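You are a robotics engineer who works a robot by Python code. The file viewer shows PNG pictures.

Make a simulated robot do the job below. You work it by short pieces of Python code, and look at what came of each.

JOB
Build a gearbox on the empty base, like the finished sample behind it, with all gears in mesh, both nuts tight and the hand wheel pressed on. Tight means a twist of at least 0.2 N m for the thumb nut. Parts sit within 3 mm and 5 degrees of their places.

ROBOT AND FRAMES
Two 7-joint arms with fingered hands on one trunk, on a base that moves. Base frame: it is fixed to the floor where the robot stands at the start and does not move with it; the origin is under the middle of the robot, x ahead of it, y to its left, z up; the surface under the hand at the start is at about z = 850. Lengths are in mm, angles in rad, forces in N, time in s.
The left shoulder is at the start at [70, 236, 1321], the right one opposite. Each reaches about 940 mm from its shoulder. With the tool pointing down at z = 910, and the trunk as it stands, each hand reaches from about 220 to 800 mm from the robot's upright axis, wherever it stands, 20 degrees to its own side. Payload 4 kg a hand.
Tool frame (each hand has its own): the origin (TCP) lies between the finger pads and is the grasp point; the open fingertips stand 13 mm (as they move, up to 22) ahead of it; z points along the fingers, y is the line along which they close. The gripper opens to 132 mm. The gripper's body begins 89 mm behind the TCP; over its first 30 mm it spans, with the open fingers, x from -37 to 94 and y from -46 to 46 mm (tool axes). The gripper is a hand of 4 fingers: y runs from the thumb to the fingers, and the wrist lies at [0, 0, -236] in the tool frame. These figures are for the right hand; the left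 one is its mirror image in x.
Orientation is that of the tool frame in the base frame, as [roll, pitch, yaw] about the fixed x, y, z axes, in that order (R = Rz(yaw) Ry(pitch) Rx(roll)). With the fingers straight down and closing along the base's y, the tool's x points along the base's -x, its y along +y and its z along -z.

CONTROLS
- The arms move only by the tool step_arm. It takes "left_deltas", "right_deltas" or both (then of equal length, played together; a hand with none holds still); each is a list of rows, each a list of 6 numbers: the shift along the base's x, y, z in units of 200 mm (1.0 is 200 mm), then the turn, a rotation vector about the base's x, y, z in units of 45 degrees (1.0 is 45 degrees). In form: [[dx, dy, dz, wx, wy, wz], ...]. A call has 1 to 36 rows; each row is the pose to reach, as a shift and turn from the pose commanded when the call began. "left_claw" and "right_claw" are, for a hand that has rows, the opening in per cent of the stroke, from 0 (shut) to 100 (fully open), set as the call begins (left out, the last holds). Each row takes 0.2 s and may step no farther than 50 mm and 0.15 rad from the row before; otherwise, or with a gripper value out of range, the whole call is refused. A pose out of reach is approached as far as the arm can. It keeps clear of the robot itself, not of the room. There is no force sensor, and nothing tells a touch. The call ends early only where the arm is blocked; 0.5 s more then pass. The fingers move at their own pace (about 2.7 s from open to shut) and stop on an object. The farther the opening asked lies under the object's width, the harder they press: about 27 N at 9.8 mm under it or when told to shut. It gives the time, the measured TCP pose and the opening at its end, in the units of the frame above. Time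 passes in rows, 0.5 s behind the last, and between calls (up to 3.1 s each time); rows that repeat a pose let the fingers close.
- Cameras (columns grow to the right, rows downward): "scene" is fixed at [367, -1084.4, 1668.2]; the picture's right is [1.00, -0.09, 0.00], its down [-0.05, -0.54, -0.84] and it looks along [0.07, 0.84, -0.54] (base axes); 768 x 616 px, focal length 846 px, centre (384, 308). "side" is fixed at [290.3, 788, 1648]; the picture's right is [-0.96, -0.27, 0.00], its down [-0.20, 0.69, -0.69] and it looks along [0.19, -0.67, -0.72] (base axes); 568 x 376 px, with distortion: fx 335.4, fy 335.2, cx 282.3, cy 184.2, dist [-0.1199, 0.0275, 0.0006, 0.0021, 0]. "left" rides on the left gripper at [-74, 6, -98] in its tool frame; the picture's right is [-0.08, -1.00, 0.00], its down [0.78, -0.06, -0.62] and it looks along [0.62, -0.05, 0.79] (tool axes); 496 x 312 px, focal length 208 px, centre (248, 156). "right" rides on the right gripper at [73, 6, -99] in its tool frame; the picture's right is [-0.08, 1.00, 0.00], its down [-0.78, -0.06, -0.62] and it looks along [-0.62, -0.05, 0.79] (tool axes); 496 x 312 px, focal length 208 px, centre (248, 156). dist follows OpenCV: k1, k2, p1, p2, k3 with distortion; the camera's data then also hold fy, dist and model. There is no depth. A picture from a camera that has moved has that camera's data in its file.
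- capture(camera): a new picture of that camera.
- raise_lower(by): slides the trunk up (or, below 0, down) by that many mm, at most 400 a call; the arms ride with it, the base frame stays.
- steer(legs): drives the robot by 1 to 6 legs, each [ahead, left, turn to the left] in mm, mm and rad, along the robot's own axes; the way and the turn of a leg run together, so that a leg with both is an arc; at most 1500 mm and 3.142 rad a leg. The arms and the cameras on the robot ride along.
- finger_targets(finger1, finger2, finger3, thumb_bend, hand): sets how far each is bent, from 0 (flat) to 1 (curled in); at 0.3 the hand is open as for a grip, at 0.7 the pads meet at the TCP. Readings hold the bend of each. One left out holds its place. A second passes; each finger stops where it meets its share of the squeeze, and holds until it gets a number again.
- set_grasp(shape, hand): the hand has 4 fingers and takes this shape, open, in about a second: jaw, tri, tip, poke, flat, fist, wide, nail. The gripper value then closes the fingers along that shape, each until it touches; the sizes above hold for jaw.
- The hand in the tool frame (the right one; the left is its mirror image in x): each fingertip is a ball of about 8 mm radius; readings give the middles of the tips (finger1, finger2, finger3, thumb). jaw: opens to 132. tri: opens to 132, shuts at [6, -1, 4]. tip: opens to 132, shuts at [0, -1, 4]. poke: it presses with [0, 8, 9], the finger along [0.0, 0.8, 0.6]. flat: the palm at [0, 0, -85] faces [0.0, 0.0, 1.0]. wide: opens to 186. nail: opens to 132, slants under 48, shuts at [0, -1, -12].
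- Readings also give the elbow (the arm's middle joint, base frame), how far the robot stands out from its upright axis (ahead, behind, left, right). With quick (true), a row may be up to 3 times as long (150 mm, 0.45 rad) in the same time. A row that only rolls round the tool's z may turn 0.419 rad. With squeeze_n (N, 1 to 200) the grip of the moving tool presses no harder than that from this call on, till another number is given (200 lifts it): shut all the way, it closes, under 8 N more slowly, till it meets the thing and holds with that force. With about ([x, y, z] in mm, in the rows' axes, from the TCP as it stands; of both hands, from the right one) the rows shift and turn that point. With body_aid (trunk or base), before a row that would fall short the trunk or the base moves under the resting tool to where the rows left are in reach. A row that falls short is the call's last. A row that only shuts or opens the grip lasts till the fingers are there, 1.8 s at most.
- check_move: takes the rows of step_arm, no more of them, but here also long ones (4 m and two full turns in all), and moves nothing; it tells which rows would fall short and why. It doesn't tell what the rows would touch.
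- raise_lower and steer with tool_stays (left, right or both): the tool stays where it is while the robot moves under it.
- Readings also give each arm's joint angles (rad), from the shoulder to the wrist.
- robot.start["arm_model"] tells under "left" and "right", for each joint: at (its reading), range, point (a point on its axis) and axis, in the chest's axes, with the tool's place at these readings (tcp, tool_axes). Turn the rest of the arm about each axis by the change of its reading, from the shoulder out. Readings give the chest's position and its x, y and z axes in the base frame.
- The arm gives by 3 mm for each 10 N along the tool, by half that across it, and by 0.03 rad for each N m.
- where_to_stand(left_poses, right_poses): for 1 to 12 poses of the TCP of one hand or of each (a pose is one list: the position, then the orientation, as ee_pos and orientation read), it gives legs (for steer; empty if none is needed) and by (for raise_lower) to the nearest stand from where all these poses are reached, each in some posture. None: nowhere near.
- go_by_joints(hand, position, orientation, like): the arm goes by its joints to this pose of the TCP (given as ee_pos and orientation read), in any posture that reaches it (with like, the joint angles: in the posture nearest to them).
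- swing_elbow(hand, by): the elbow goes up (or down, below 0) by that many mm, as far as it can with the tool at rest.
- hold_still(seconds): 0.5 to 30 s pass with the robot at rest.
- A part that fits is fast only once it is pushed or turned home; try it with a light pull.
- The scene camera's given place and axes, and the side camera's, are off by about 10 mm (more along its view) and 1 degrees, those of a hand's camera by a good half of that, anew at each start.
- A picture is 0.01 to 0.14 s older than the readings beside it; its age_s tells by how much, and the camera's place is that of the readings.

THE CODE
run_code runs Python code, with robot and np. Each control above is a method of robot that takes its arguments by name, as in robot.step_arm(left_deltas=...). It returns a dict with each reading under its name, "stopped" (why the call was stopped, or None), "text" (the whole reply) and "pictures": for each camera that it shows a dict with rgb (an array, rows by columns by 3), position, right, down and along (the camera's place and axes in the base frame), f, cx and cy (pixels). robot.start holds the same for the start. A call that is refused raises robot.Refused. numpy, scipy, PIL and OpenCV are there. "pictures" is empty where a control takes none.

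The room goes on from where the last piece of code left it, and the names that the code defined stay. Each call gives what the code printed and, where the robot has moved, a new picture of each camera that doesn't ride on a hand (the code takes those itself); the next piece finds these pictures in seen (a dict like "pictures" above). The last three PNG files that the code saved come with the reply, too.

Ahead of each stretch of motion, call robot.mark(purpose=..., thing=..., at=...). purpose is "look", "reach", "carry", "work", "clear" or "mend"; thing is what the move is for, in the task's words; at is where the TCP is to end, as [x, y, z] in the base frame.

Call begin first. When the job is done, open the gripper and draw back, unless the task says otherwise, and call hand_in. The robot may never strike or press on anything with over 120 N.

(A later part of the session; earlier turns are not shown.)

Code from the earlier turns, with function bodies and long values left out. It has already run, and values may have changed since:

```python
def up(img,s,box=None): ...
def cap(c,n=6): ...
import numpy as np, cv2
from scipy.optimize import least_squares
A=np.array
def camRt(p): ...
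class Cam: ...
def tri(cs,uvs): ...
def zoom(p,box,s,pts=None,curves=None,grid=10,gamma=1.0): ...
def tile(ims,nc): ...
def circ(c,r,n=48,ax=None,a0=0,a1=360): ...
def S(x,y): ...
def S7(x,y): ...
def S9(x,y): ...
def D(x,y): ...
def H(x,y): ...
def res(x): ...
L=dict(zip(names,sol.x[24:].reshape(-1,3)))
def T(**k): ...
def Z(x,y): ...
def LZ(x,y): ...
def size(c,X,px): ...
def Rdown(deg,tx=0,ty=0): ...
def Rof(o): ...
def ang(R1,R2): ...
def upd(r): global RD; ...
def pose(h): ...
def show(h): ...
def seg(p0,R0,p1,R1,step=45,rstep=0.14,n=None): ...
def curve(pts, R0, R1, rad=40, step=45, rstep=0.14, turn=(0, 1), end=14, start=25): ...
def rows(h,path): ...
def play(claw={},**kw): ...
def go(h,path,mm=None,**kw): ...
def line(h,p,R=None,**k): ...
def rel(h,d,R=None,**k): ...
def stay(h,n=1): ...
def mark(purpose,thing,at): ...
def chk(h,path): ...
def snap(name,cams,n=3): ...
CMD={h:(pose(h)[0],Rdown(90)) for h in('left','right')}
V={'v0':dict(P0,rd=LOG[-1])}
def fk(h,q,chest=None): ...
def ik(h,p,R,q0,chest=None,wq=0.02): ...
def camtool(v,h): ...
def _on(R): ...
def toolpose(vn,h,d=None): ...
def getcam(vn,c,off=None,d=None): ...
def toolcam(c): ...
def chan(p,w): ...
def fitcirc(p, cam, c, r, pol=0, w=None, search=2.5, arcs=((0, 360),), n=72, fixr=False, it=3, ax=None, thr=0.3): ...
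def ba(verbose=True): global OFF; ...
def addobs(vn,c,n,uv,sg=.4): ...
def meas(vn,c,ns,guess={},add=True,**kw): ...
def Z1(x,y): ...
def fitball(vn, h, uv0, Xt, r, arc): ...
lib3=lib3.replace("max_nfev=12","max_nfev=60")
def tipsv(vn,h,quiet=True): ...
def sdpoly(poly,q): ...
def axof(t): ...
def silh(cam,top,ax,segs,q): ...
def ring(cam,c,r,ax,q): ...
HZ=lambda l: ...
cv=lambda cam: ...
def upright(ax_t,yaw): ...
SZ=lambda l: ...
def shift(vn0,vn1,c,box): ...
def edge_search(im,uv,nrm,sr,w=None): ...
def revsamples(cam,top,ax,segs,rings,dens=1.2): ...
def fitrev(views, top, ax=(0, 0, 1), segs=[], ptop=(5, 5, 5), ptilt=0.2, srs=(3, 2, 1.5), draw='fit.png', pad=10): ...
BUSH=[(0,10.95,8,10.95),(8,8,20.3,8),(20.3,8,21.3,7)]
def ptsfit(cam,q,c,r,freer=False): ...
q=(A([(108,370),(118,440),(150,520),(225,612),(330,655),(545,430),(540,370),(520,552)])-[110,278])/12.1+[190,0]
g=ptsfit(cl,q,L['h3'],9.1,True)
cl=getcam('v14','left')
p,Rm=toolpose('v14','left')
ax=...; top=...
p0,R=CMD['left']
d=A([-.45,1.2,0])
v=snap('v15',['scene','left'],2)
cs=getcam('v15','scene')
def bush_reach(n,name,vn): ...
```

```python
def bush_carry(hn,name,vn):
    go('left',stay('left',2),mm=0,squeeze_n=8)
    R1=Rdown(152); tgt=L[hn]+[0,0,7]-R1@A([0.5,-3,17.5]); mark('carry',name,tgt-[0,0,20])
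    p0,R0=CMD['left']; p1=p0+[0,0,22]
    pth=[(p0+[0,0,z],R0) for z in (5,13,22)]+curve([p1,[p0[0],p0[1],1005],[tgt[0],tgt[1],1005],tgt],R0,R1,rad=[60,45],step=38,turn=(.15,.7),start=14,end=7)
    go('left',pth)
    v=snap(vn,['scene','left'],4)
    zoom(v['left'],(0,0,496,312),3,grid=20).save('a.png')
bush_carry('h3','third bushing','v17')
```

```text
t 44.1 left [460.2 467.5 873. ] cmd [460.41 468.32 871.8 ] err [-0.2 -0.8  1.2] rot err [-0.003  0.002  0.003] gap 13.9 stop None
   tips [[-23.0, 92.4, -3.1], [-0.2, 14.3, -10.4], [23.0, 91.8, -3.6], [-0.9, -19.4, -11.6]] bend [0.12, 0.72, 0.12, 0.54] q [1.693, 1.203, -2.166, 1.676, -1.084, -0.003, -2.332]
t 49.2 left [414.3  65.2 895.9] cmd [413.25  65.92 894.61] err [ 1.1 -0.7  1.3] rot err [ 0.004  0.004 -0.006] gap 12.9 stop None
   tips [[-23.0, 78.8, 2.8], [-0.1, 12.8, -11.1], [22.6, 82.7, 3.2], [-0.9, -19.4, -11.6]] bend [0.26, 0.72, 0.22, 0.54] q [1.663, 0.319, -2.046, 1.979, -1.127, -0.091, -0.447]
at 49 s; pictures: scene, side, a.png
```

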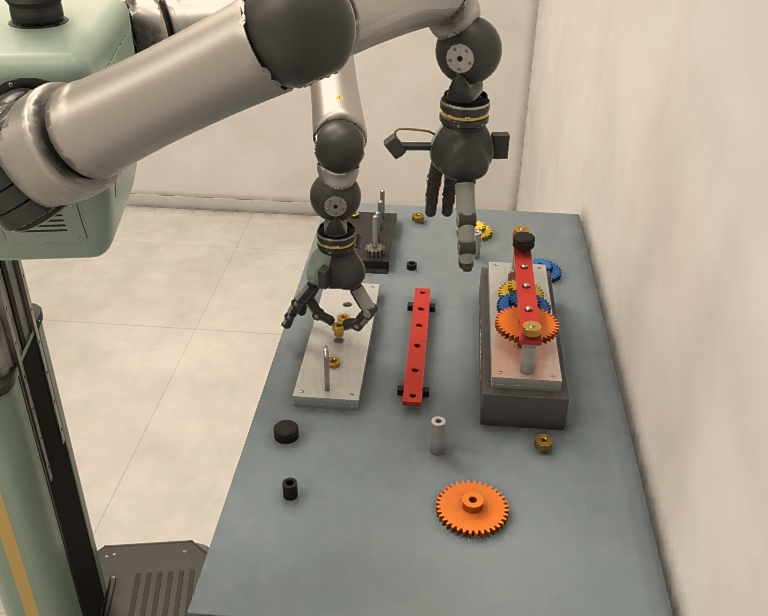

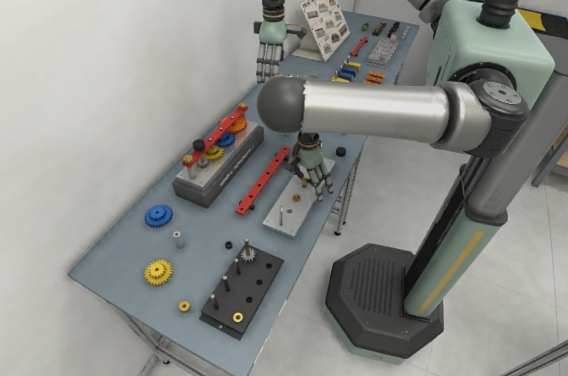

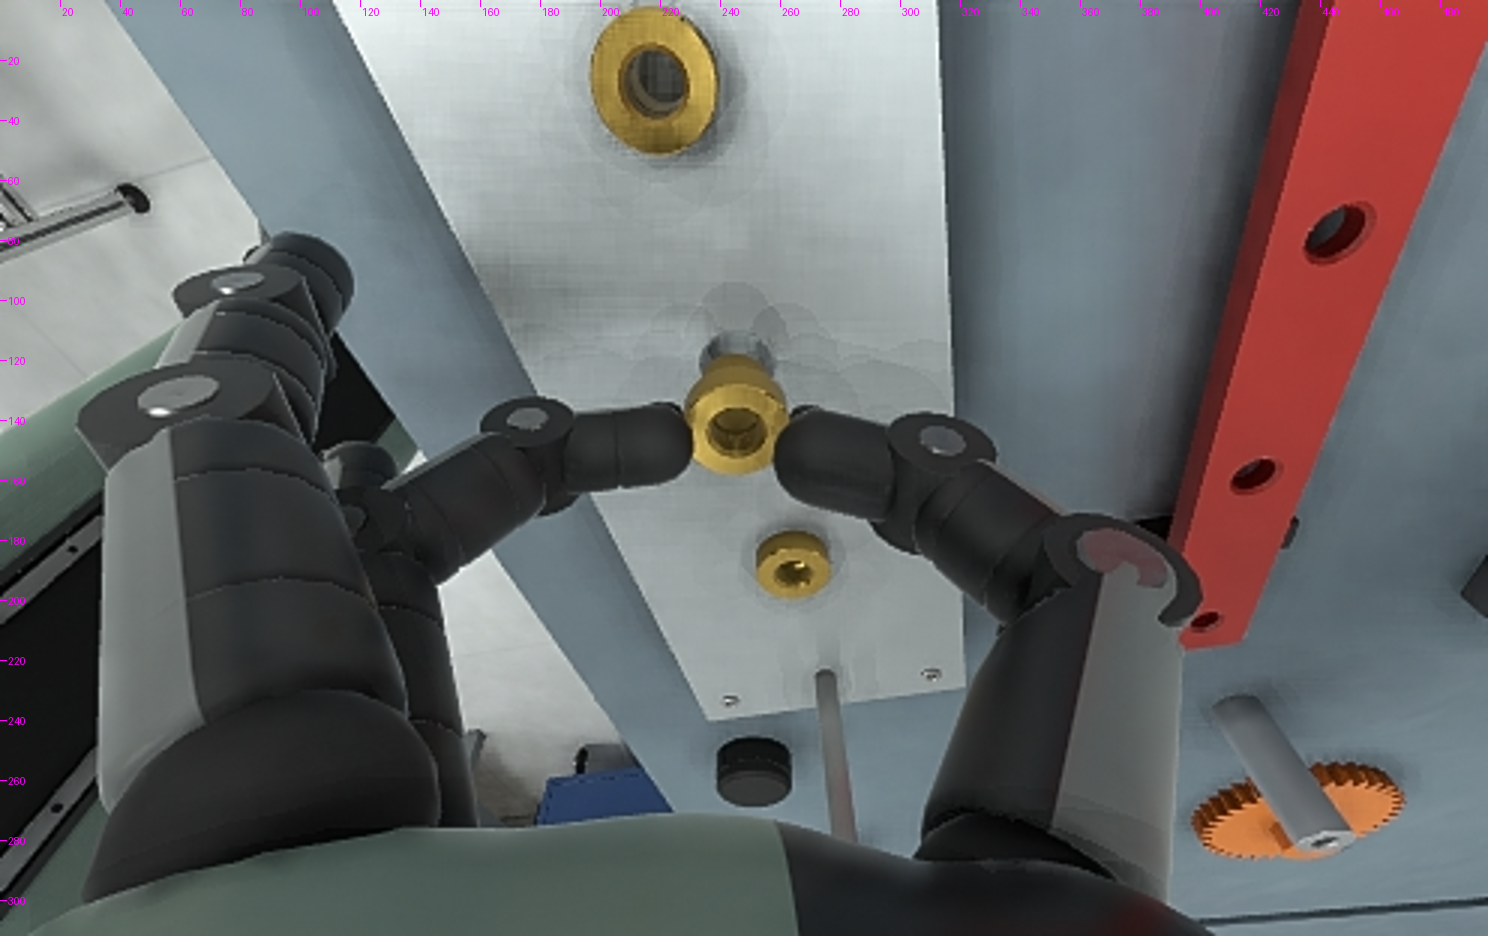

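```python
lib3=lib3.replace("        for h,Xt,uv,sg in tips:","        for a_,b_,d_,s_ in TIES:\n            if a_ in ni and b_ in ni: o.append((X[ni[a_]]-X[ni[b_]]-d_)/s_)\n        for h,Xt,uv,sg in tips:")
open('lib3.py','w').write(lib3); exec(lib3)
TIES=[(f'B{i}',f'h{i}',A([0,0,8.]),A([.15,.15,.2])) for i in range(1,5)]
for i in range(1,5): L[f'B{i}']=L[f'h{i}']+[0,0,8]
def seated(vn,c,n,draw=None,sg=.2,**k):
    cam=getcam(vn,c); rings=[(0,10.95),(0,6.1)] if c in('left','right') else [(0,10.95)]
    t,_=fitrev([dict(p=V[vn][c],cam=cam,rings=rings,k=1 if c in('left','right') else .5,**k)],L[n],segs=[(0,10.95,8,10.95)],ptop=(3,3,.01),ptilt=1e-4,draw=draw); addobs(vn,c,n,cam.proj(t),sg); return t
def barholes(vn,c,ns):
    cam=getcam(vn,c)
    for n in ns:
        g=fitcirc(V[vn][c],cam,L[n],6.4,1,[1,0,0],search=1.1); print(n,g['uv'].round(1),round(g['r'],2),round(g['mad'],2),(g['c']-L[n]).round(2))
        if abs(g['r']-6.45)<.25: addobs(vn,c,n,g['uv'],.3)
seated('v10','left','B2'); seated('v10','scene','B2',sg=.15); seated('v17','left','B2',draw='b.png'); seated('v17','left','B4',draw='c.png'); seated('v17','scene','B4',skip=[(300,300,330,400)],sg=.2)
barholes('v17','left',['r3','r4']); addobs('v17','left','cNR',H(707,720),.4); addobs('v17','left','cFR',H(965,687),.4)
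sd=ba()
for n in ['h1','h2','h3','h4','B2','B4']: print(n,L[n])
def bush_fit(vn,hn,skip=[]):
    v=V[vn]; cl=getcam(vn,'left'); cs=getcam(vn,'scene'); p,Rm=toolpose(vn,'left')
    top,ax=fitrev([dict(p=v['left'],cam=cl,rings=[(0,10.95,[(-140,-40)]),(0,6.1)],dark=70),dict(p=v['scene'],cam=cs,rings=[(0,5.8)],dark=70,skip=skip,k=.6)],p+Rm@A([.7,-2.7,-4]),segs=BUSH)
    d=top-ax*21.3-L[hn]; print('bottom-hole',d,'in tool',Rm.T@(top-p),Rm.T@ax); return d
d=bush_fit('v17','h3',[(300,300,400,326)])
```

```text
fit top [427.07 122.5  878.11] tilt [-0. -0.] sd [0.073 0.073 0.01  0.    0.   ] mad 0.28
fit top [426.74 122.62 878.11] tilt [-0.  0.] sd [0.209 0.302 0.01  0.    0.   ] mad 0.09
fit top [427.55 122.09 878.11] tilt [ 0. -0.] sd [0.033 0.032 0.01  0.    0.   ] mad 0.28
fit top [403.98  -3.91 878.12] tilt [-0. -0.] sd [0.079 0.1   0.01  0.    0.   ] mad 0.24
fit top [403.27  -2.86 878.12] tilt [-0. -0.] sd [0.241 0.296 0.01  0.    0.   ] mad 0.1
r3 [445.   77.5] 5.37 0.08 [ 0.7  -0.39  0.  ]
r4 [417.9 158.1] 5.27 0.08 [ 0.56 -0.23  0.  ]
scene [ 7.14 -1.05 -5.23] [-0.     0.011 -0.004] sd [2.9 1.7 2.6]
side [-1.6  -2.49 10.14] [-0.006  0.009  0.006] sd [2.7 2.9 1.9]
left [ 4.36  7.04 -6.66] [-0.005  0.001  0.008] sd [0.5 0.4 0.6]
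right [2.69 5.79 7.58] [-0.004  0.007  0.001] sd [0.6 0.6 0.6]
('v17', 'left') rms 0.35 bad [] d [-0.4   0.37 -0.26] [0.4 0.  0.7]
('v17', 'scene') rms 0.11 bad [] d  
h1 [436.533 174.175 870.11 ]
h2 [426.978 122.557 870.105]
h3 [415.84   64.001 870.117]
h4 [403.669  -2.713 870.11 ]
B2 [427.052 122.553 878.079]
B4 [403.715  -2.808 878.162]
fit top [416.42  64.33 900.39] tilt [0.05  0.032] sd [0.092 0.141 0.239 0.007 0.006] mad 0.22
bottom-hole [-0.486 -0.345  9.01 ] in tool [-0.116 -2.778 -4.764] [-0.054 -0.023 -0.998]
at 49 s; pictures: b.png, c.png, fit.png
```

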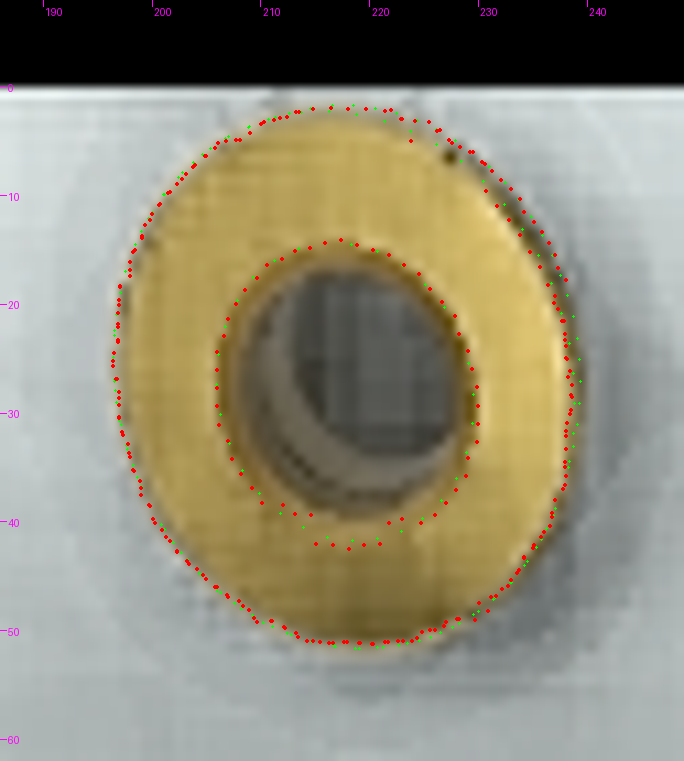

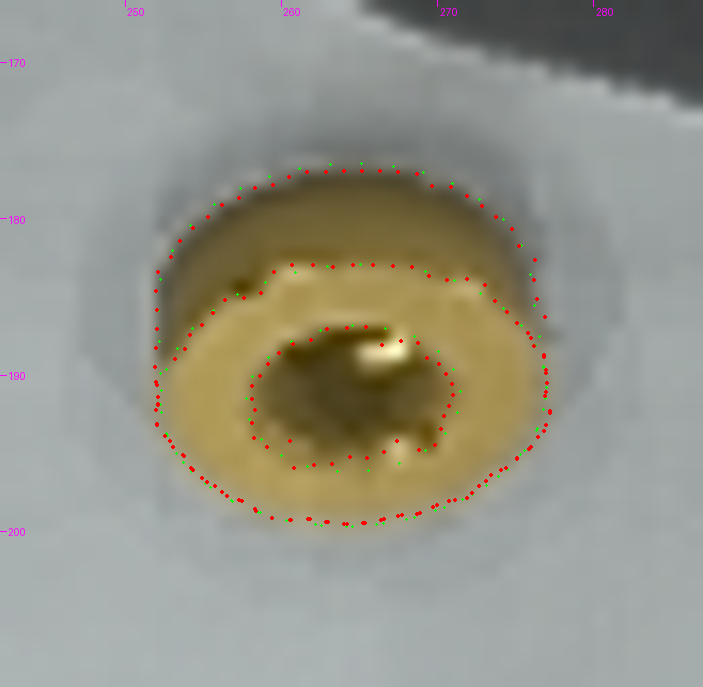

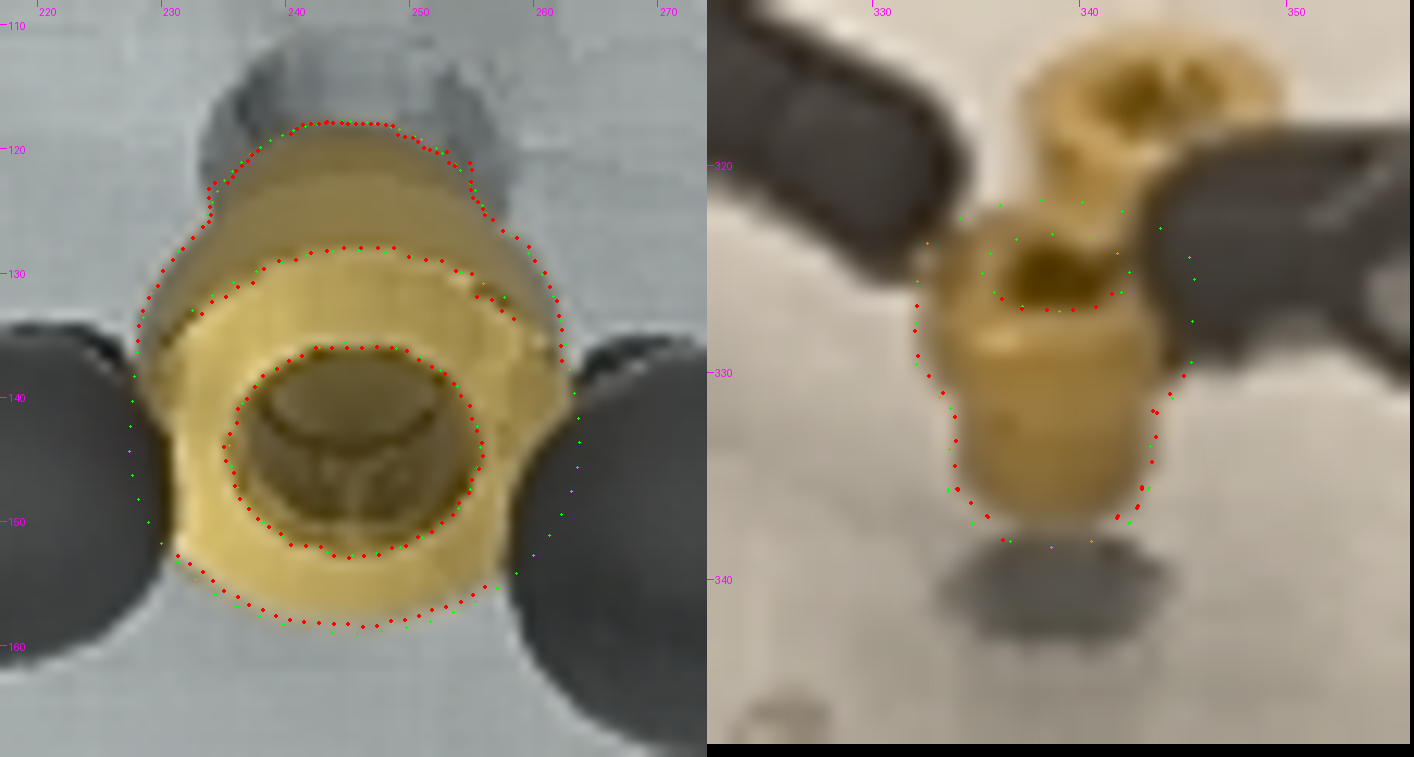

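```python
def bush_in(d,depth,hn,vn):
    p0,R=CMD['left']; zs=[z for z in (depth-20.5,depth-17.5,depth-14.5,depth-10.5,depth-6.5,depth-3,depth) if z>1]
    go('left',[(p0+A([*d,0])+[0,0,-z],R) for z in zs])
    v=snap(vn,['scene','left'],2); cs=getcam(vn,'scene'); u=cs.proj(L[hn])
    tile([zoom(v['left'],(205,105,285,175),9,grid=5),zoom(v['scene'],(u[0]-18,u[1]-22,u[0]+18,u[1]+12),18,grid=5,curves=[cs.proj(circ(L[hn]+[0,0,8],10.9,24))])],2).save('a.png')
bush_in([.7,0],CMD['left'][0][2]-870.3,'h3','v18')
```

```text
t 51.0 left [413.9  64.6 873.2] cmd [413.95  65.92 870.3 ] err [-0.  -1.3  2.9] rot err [ 0.002  0.004 -0.007] gap 13.1 stop None
   tips [[-23.0, 78.8, 2.8], [-0.1, 12.8, -11.1], [22.6, 82.7, 3.2], [-0.9, -19.4, -11.6]] bend [0.26, 0.72, 0.22, 0.54] q [1.618, 0.309, -2.07, 1.939, -1.101, -0.127, -0.476]
at 51 s; pictures: scene, side, a.png
```

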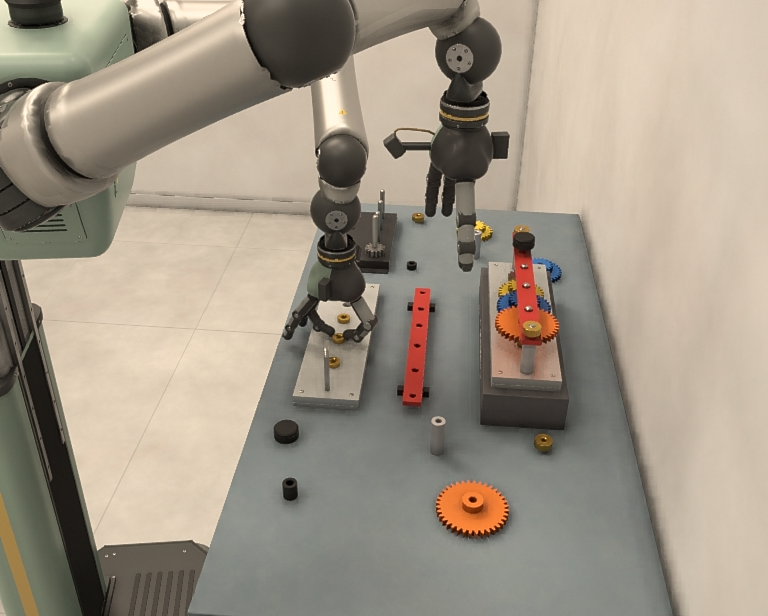

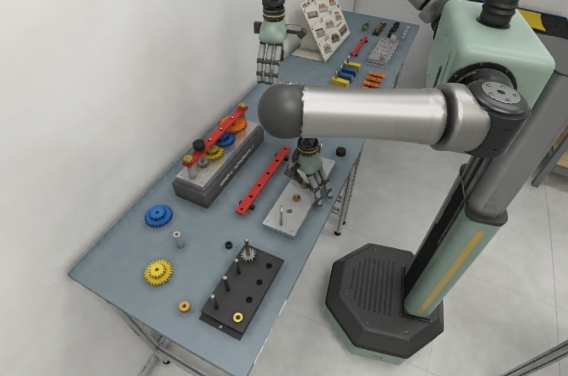

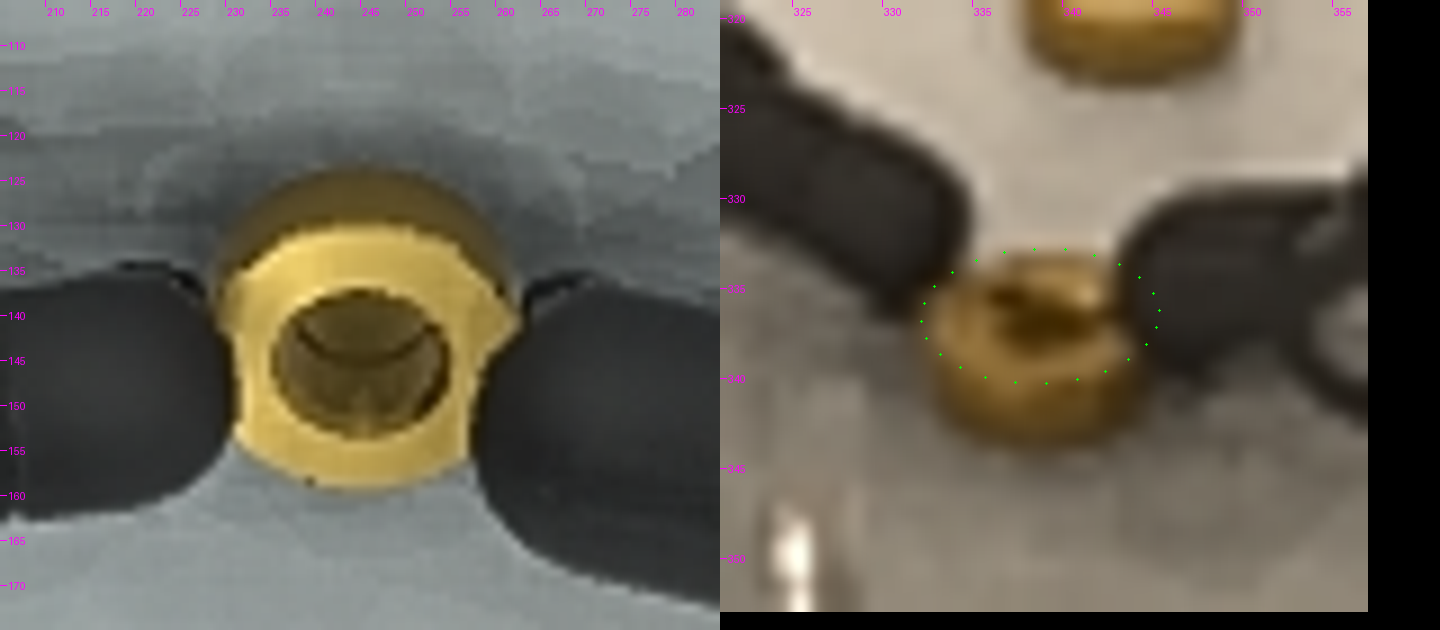

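```python
bt=bush_reach('b4','fourth bushing','v19')
if abs(bt[0])<1.3 and abs(bt[1]+1.5)<2.2:
    bush_carry('h1','fourth bushing','v20')
    d=bush_fit('v20','h1')
```

```text
t 57.0 left [470.2 518.5 872.5] cmd [470.03 519.06 871.8 ] err [ 0.2 -0.6  0.7] rot err [-0.003  0.001  0.004] gap 32.4 stop None
   tips [[-23.5, 102.1, -12.6], [-0.2, 23.9, -9.6], [22.6, 101.6, -11.5], [-0.4, -27.0, -13.3]] bend [0.01, 0.65, 0.02, 0.47] q [1.66, 1.215, -2.142, 1.515, -1.082, 0.058, -2.484]
v19 left b4 uv [241.9 146. ] d [-0.45 -0.85] r 10.92 mad 0.12 72
in tool [ 0.692 -0.566 -5.468]
t 58.9 left [470.  519.6 873.3] cmd [470.03 519.06 871.8 ] err [-0.   0.5  1.5] rot err [-0.003  0.001  0.002] gap 14.4 stop None
   tips [[-22.2, 89.2, -2.7], [-0.7, 14.2, -11.8], [23.7, 91.1, -2.7], [-0.3, -19.0, -12.5]] bend [0.15, 0.72, 0.14, 0.54] q [1.662, 1.215, -2.14, 1.515, -1.086, 0.058, -2.485]
t 63.3 left [434.  175.9 896.1] cmd [434.12 176.03 894.61] err [-0.1 -0.1  1.5] rot err [-0.002  0.005 -0.004] gap 12.3 stop None
   tips [[-23.3, 78.1, 3.5], [-1.1, 13.1, -10.9], [23.7, 77.4, 4.0], [-0.3, -19.0, -12.5]] bend [0.26, 0.72, 0.27, 0.54] q [1.691, 0.632, -2.101, 2.03, -1.114, -0.106, -0.717]
fit top [436.23 174.2  899.71] tilt [0.016 0.034] sd [0.088 0.13  0.202 0.007 0.007] mad 0.28
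bottom-hole [-0.645 -0.698  8.317] in tool [ 0.458 -2.753 -3.62 ] [-0.034  0.006 -0.999]
at 63 s; pictures: scene, side, a.png, fit.png
```

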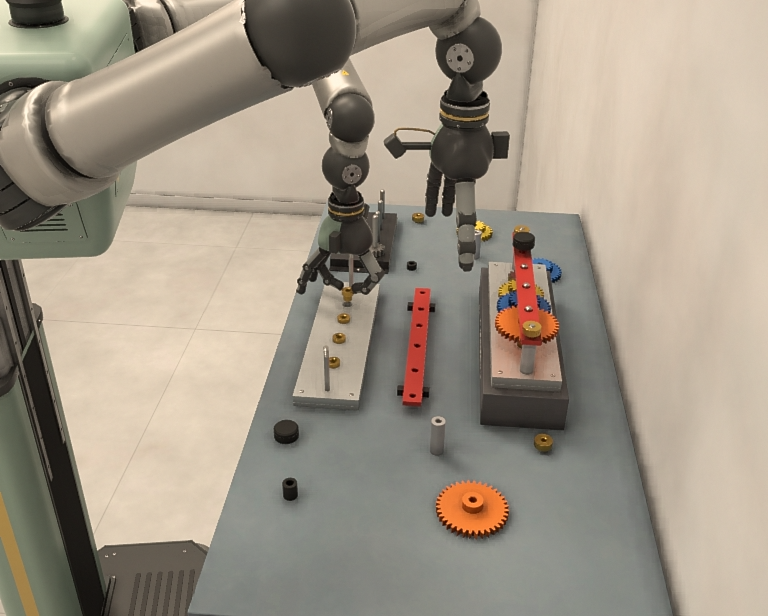

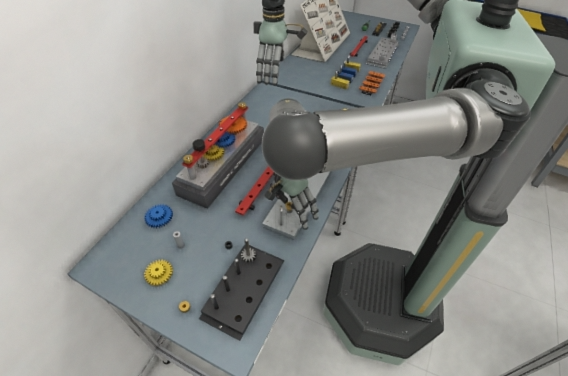

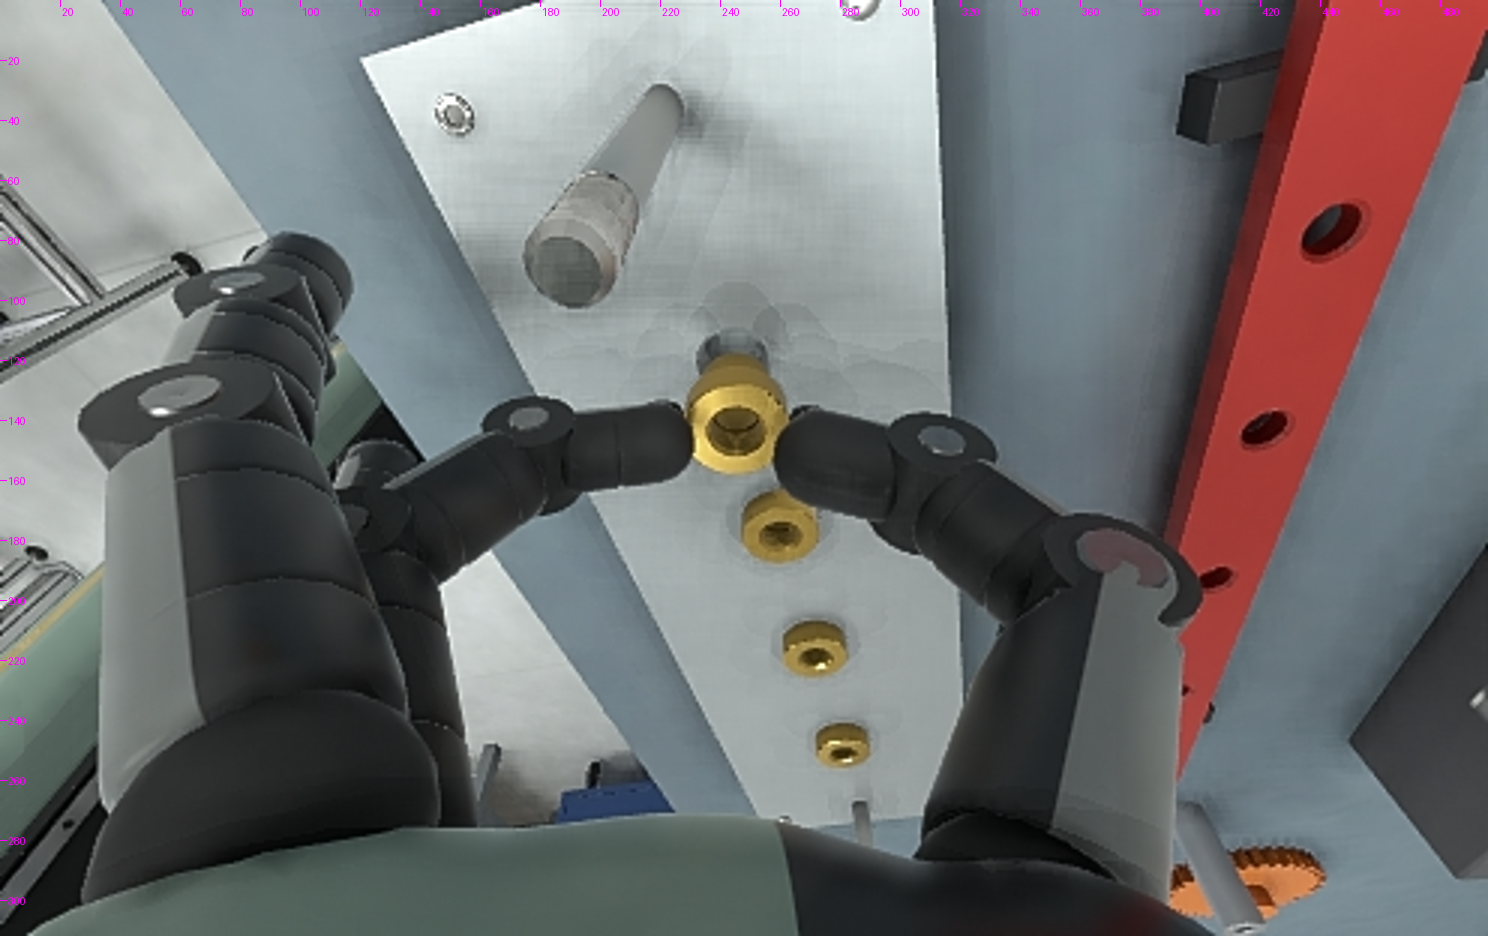

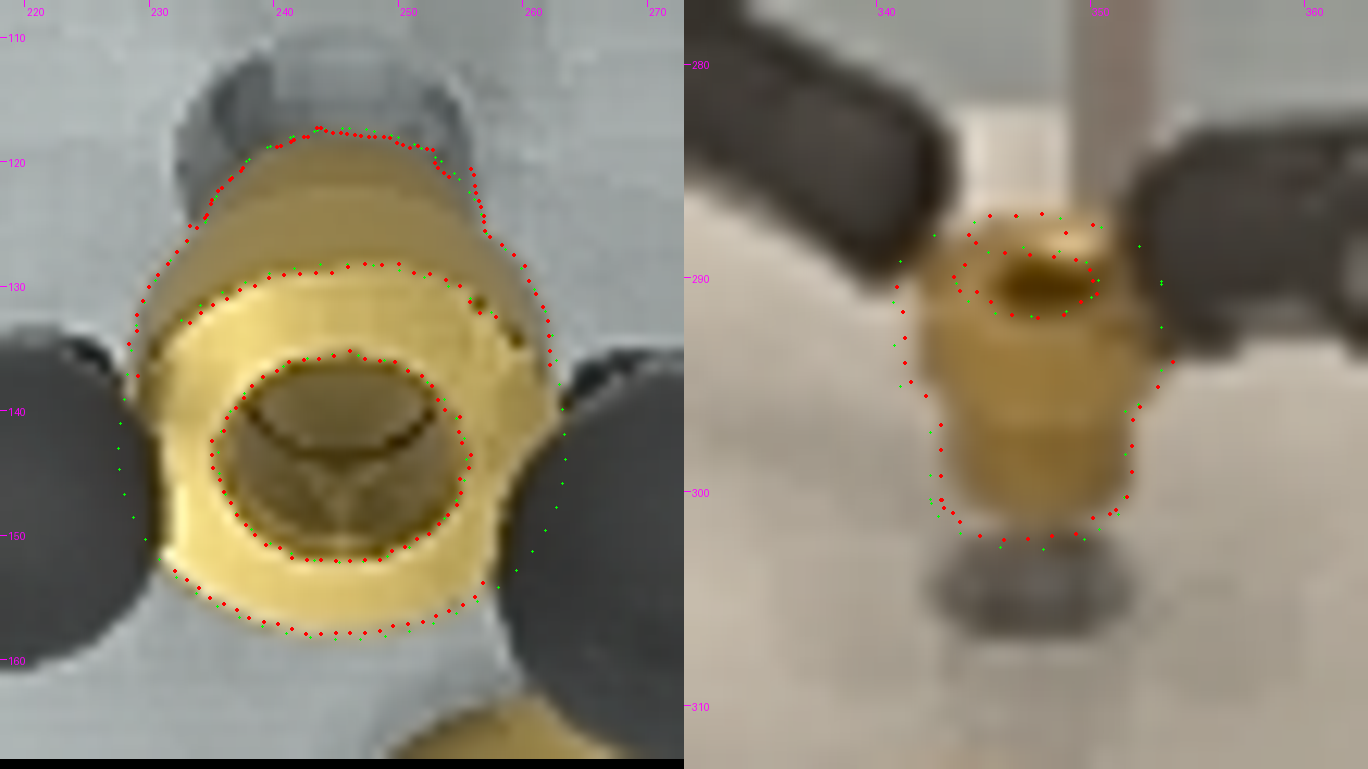

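```python
for n in ['B2','B3','B4']: seated('v20','left',n,dark=60)
seated('v20','scene','B3'); seated('v20','scene','B2')
addobs('v20','left','cNL',H(360,59),.35)
cl=getcam('v20','left')
for n in ['r1','r2']:
    g=fitcirc(V['v20']['left'],cl,L[n],5.3,1,[1,0,0],search=1.0); print(n,g['r'],g['c']-L[n]); 
sd=ba()
for n in ['h1','h2','h3','h4']: print(n,L[n])
d=bush_fit('v20','h1')
if np.abs(d[:2]).max()<1.8: bush_in(-d[:2]*.85,CMD['left'][0][2]-870.3,'h1','v21')
```

```text
fit top [426.09 122.48 878.08] tilt [-0. -0.] sd [0.074 0.091 0.01  0.    0.   ] mad 0.25
fit top [415.31  63.5  878.11] tilt [ 0. -0.] sd [0.1   0.136 0.01  0.    0.   ] mad 0.2
fit top [402.89  -2.88 878.16] tilt [ 0. -0.] sd [0.143 0.221 0.01  0.    0.   ] mad 0.23
fit top [416.45  63.85 878.11] tilt [0. 0.] sd [0.189 0.288 0.01  0.    0.   ] mad 0.11
fit top [427.   122.51 878.08] tilt [-0. -0.] sd [0.207 0.311 0.01  0.    0.   ] mad 0.12
r1 5.3561242463192835 [-1.187  0.749  0.   ]
r2 5.23790478789446 [-0.89   1.212  0.   ]
scene [ 7.19 -1.51 -5.23] [-0.     0.011 -0.004] sd [2.8 1.7 2.5]
side [-1.52 -2.46 10.25] [-0.006  0.009  0.006] sd [2.7 2.9 1.9]
left [ 4.35  7.09 -6.56] [-0.005  0.001  0.009] sd [0.5 0.4 0.6]
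right [2.66 5.86 7.56] [-0.003  0.007  0.001] sd [0.6 0.6 0.6]
('v20', 'left') rms 0.1 bad [] d [ 0.58 -0.12 -0.14] [-0.1 -0.1 -0. ]
('v20', 'scene') rms 0.14 bad [] d  
h1 [436.401 174.1   870.296]
h2 [426.766 122.511 870.29 ]
h3 [415.855  63.861 870.313]
h4 [403.504  -2.667 870.294]
fit top [436.83 174.08 899.78] tilt [0.019 0.034] sd [0.088 0.128 0.2   0.007 0.007] mad 0.28
bottom-hole [ 0.025 -0.739  8.196] in tool [ 0.449 -2.778 -3.828] [-0.035  0.003 -0.999]
t 65.0 left [434.7 174.9 874. ] cmd [434.1  176.65 870.3 ] err [ 0.6 -1.8  3.7] rot err [-0.002  0.004 -0.004] gap 12.9 stop None
   tips [[-23.3, 78.1, 3.5], [-1.1, 13.1, -10.9], [23.7, 77.4, 4.0], [-0.3, -19.0, -12.5]] bend [0.26, 0.72, 0.27, 0.53] q [1.642, 0.621, -2.117, 1.993, -1.082, -0.145, -0.744]
at 65 s; pictures: scene, side, fit.png, a.png
```

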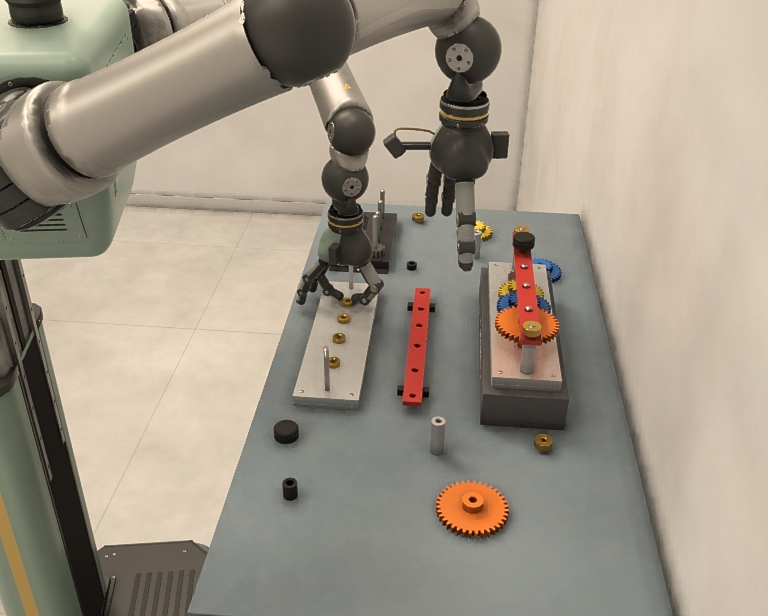

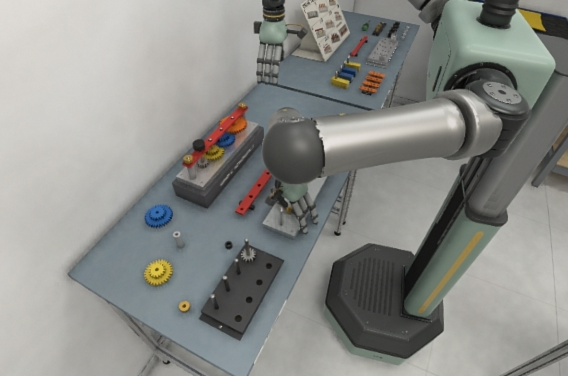

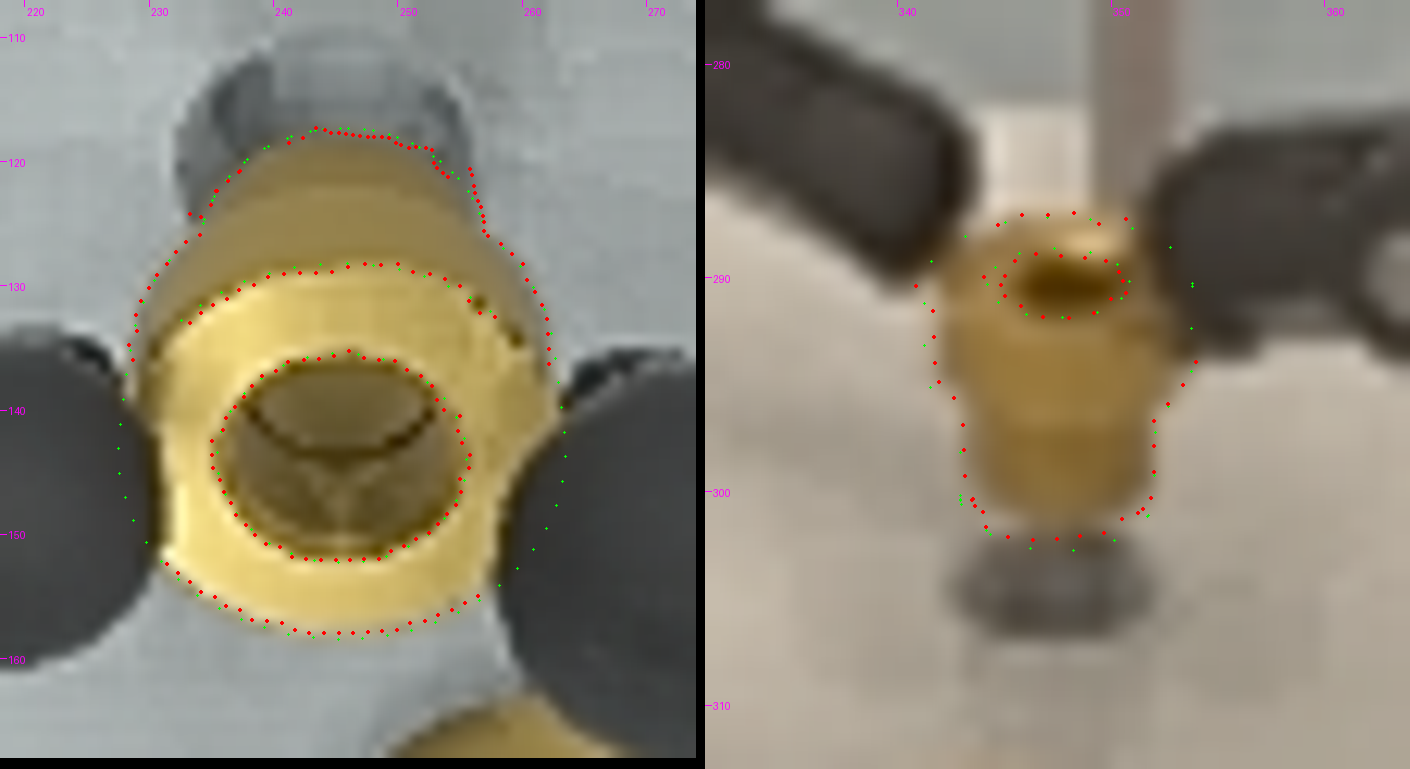

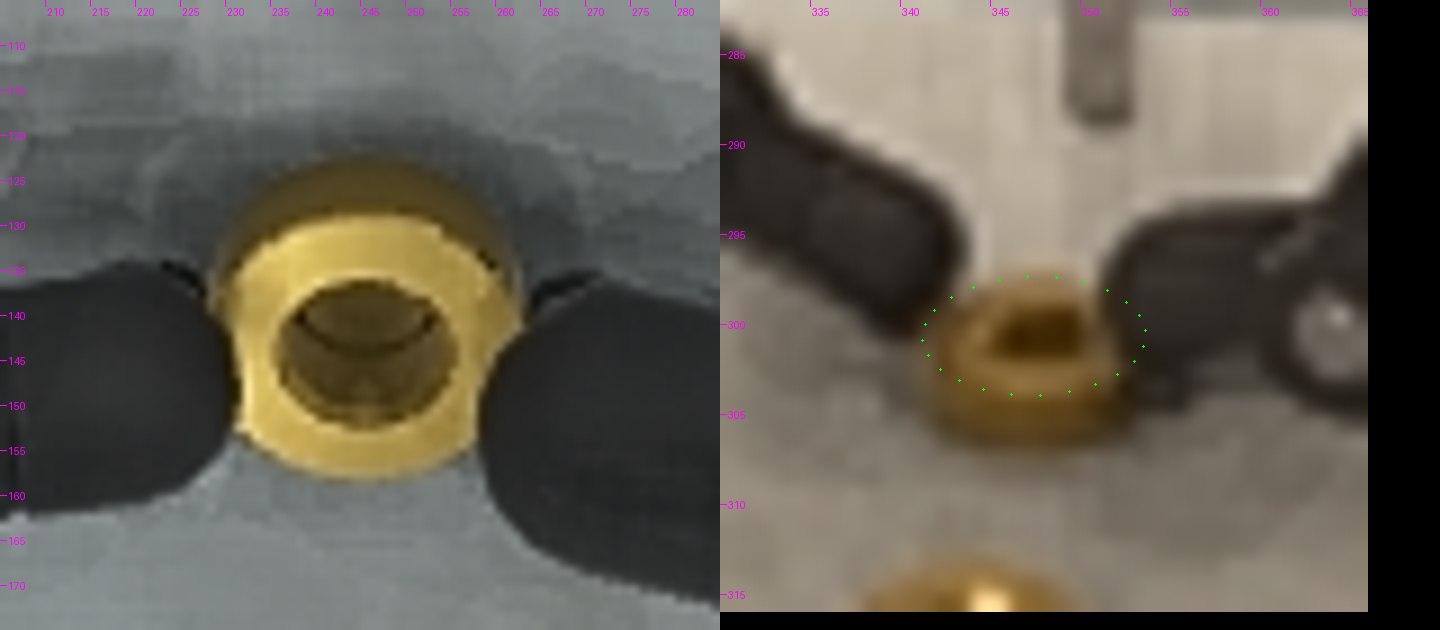

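```python
for n in ['s1','s2','s3','s4','pin']: print(n,L[n].round(2),sd[n].round(2))
def release(h,mm,thing,dz=2.5):
    p0,R0=CMD[h]; mark('clear',thing,p0+[0,0,25]); play(claw={h:mm/1.32},**{h:[(p0+[0,0,dz],R0)]})
release('left',33,'bushing',3)
p0,R0=CMD['left']; R1=Rdown(166); c=(L['s1']+L['pin'])/2; g=c-R1@A([0,-1.5,0]); g[2]=908.5; mark('reach','input shaft',g)
pth=curve([p0,[p0[0],p0[1],985],[g[0],g[1],985],g],R0,R1,rad=[35,30],step=40,turn=(.3,.7),start=8,end=6)
go('left',pth,mm=26)
v=snap('v22',['scene','left'],3)
zoom(v['left'],(0,0,496,312),3,grid=20,gamma=.8).save('a.png')
```

```text
s1 [500.08 354.47 951.51] [0.5  0.48 0.87]
s2 [509.85 405.02 933.33] [0.5  0.48 0.83]
s3 [519.67 456.97 933.32] [0.68 0.66 0.83]
s4 [528.88 507.47 933.31] [0.68 0.66 0.83]
pin [500.95 354.49 884.1 ] [0.58 0.54 1.19]
t 69.8 left [499.2 354.3 909. ] cmd [499.06 354.84 908.5 ] err [ 0.1 -0.5  0.5] rot err [ 0.001 -0.001  0.   ] gap 25.8 stop None
   tips [[-23.6, 103.0, -11.3], [0.0, 21.6, -11.2], [23.6, 101.7, -10.9], [0.3, -22.5, -13.3]] bend [0.01, 0.68, 0.02, 0.51] q [1.784, 0.958, -2.183, 1.777, -1.117, 0.03, -1.026]
at 70 s; pictures: scene, side, a.png
```

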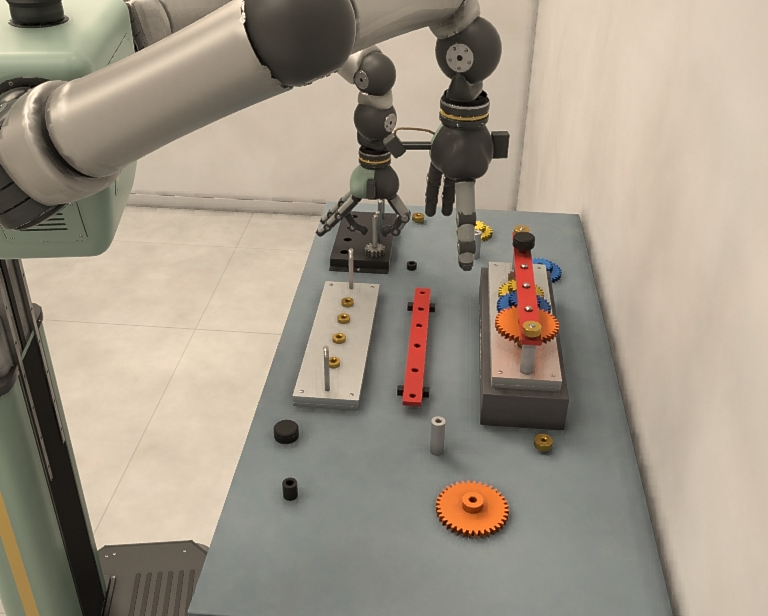

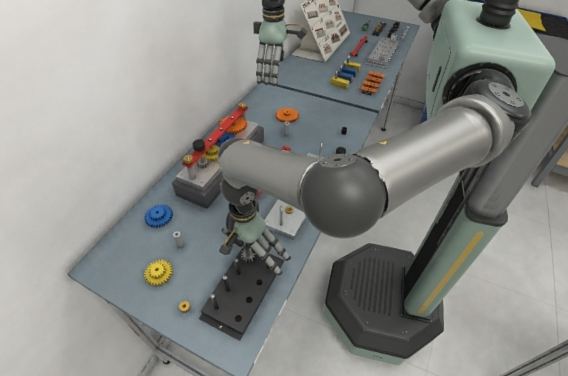

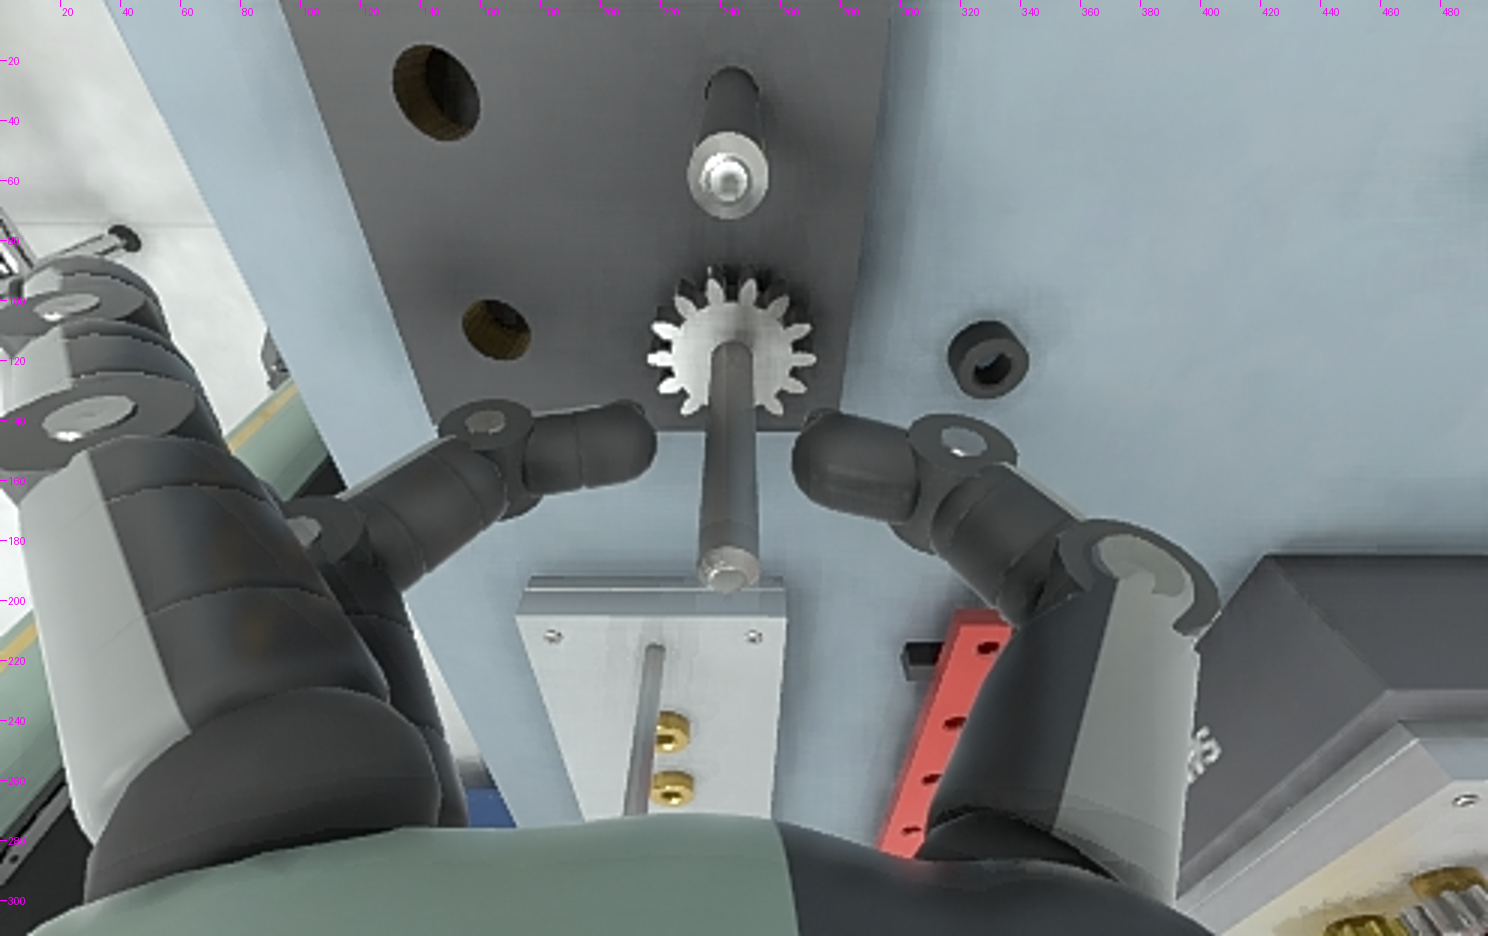

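```python
cl=getcam('v22','left'); p,Rm=toolpose('v22','left')
zoom(V['v22']['left'],(205,80,285,205),10,gamma=.8,grid=5,curves=[cl.proj(circ(L['pin'],20)),cl.proj(circ(L['s1'],3,16)),cl.proj(circ(L['s1']-[0,0,3],5,24))]).save('a.png')
print(Rm.T@(cl.onz(H(731,358),884)-p),Rm.T@(cl.onz(H(728,579),951.5)-p))
addobs('v22','left','spS',H(992,369),.4); addobs('v22','left','s2',H(729,180),.5)
```

```text
[-0.764 -1.279 25.001] [  1.05   -1.605 -42.5  ]
at 70 s; pictures: a.png
```

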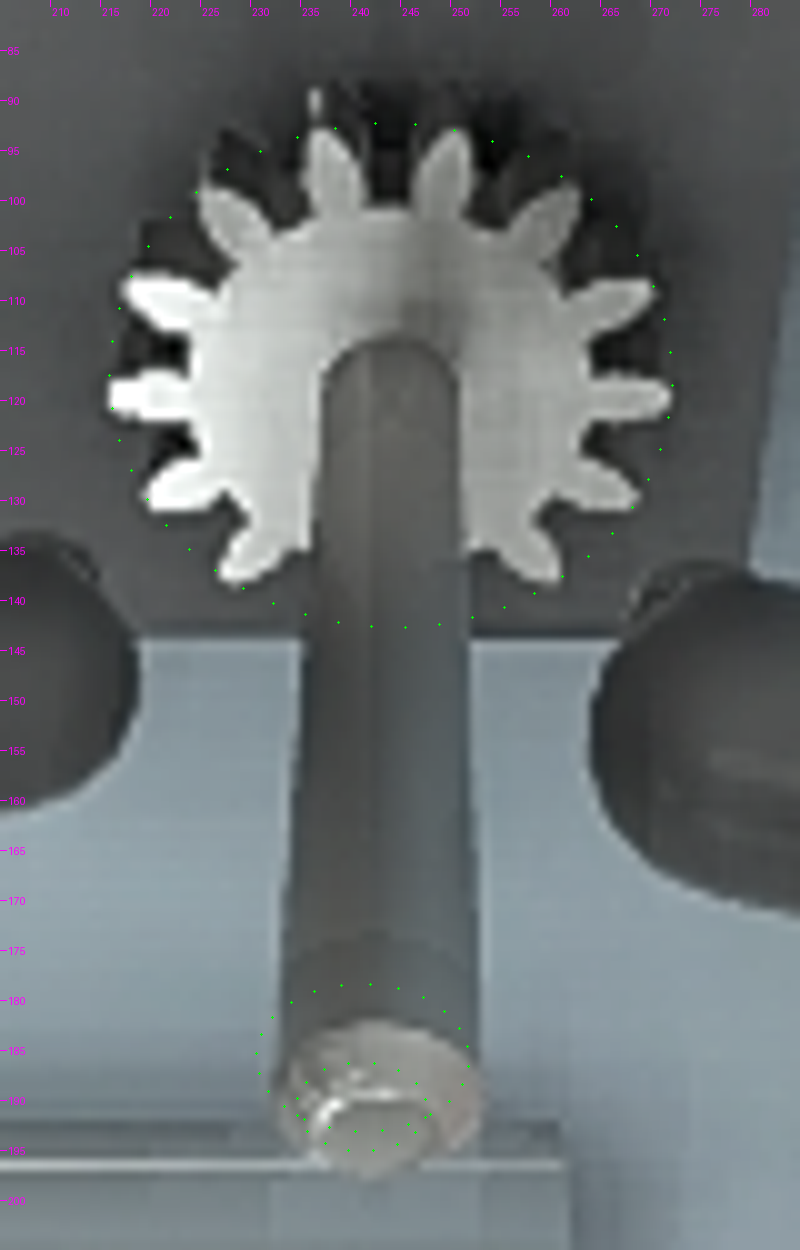

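```python
go('left',stay('left',2),mm=0,squeeze_n=12)
v=snap('v23',['left'],2); zoom(v['left'],(185,80,305,205),6,gamma=.8,grid=5).save('a.png')
```

```text
t 71.7 left [499.7 354.7 908.8] cmd [499.06 354.84 908.5 ] err [ 0.6 -0.1  0.3] rot err [0.001 0.001 0.   ] gap 4.8 stop None
   tips [[-23.8, 89.1, -1.8], [0.3, 8.7, -10.8], [23.1, 91.1, -2.1], [-0.3, -13.6, -12.7]] bend [0.15, 0.74, 0.13, 0.9] q [1.784, 0.956, -2.183, 1.772, -1.117, 0.033, -1.028]
at 72 s; pictures: scene, side, a.png
```

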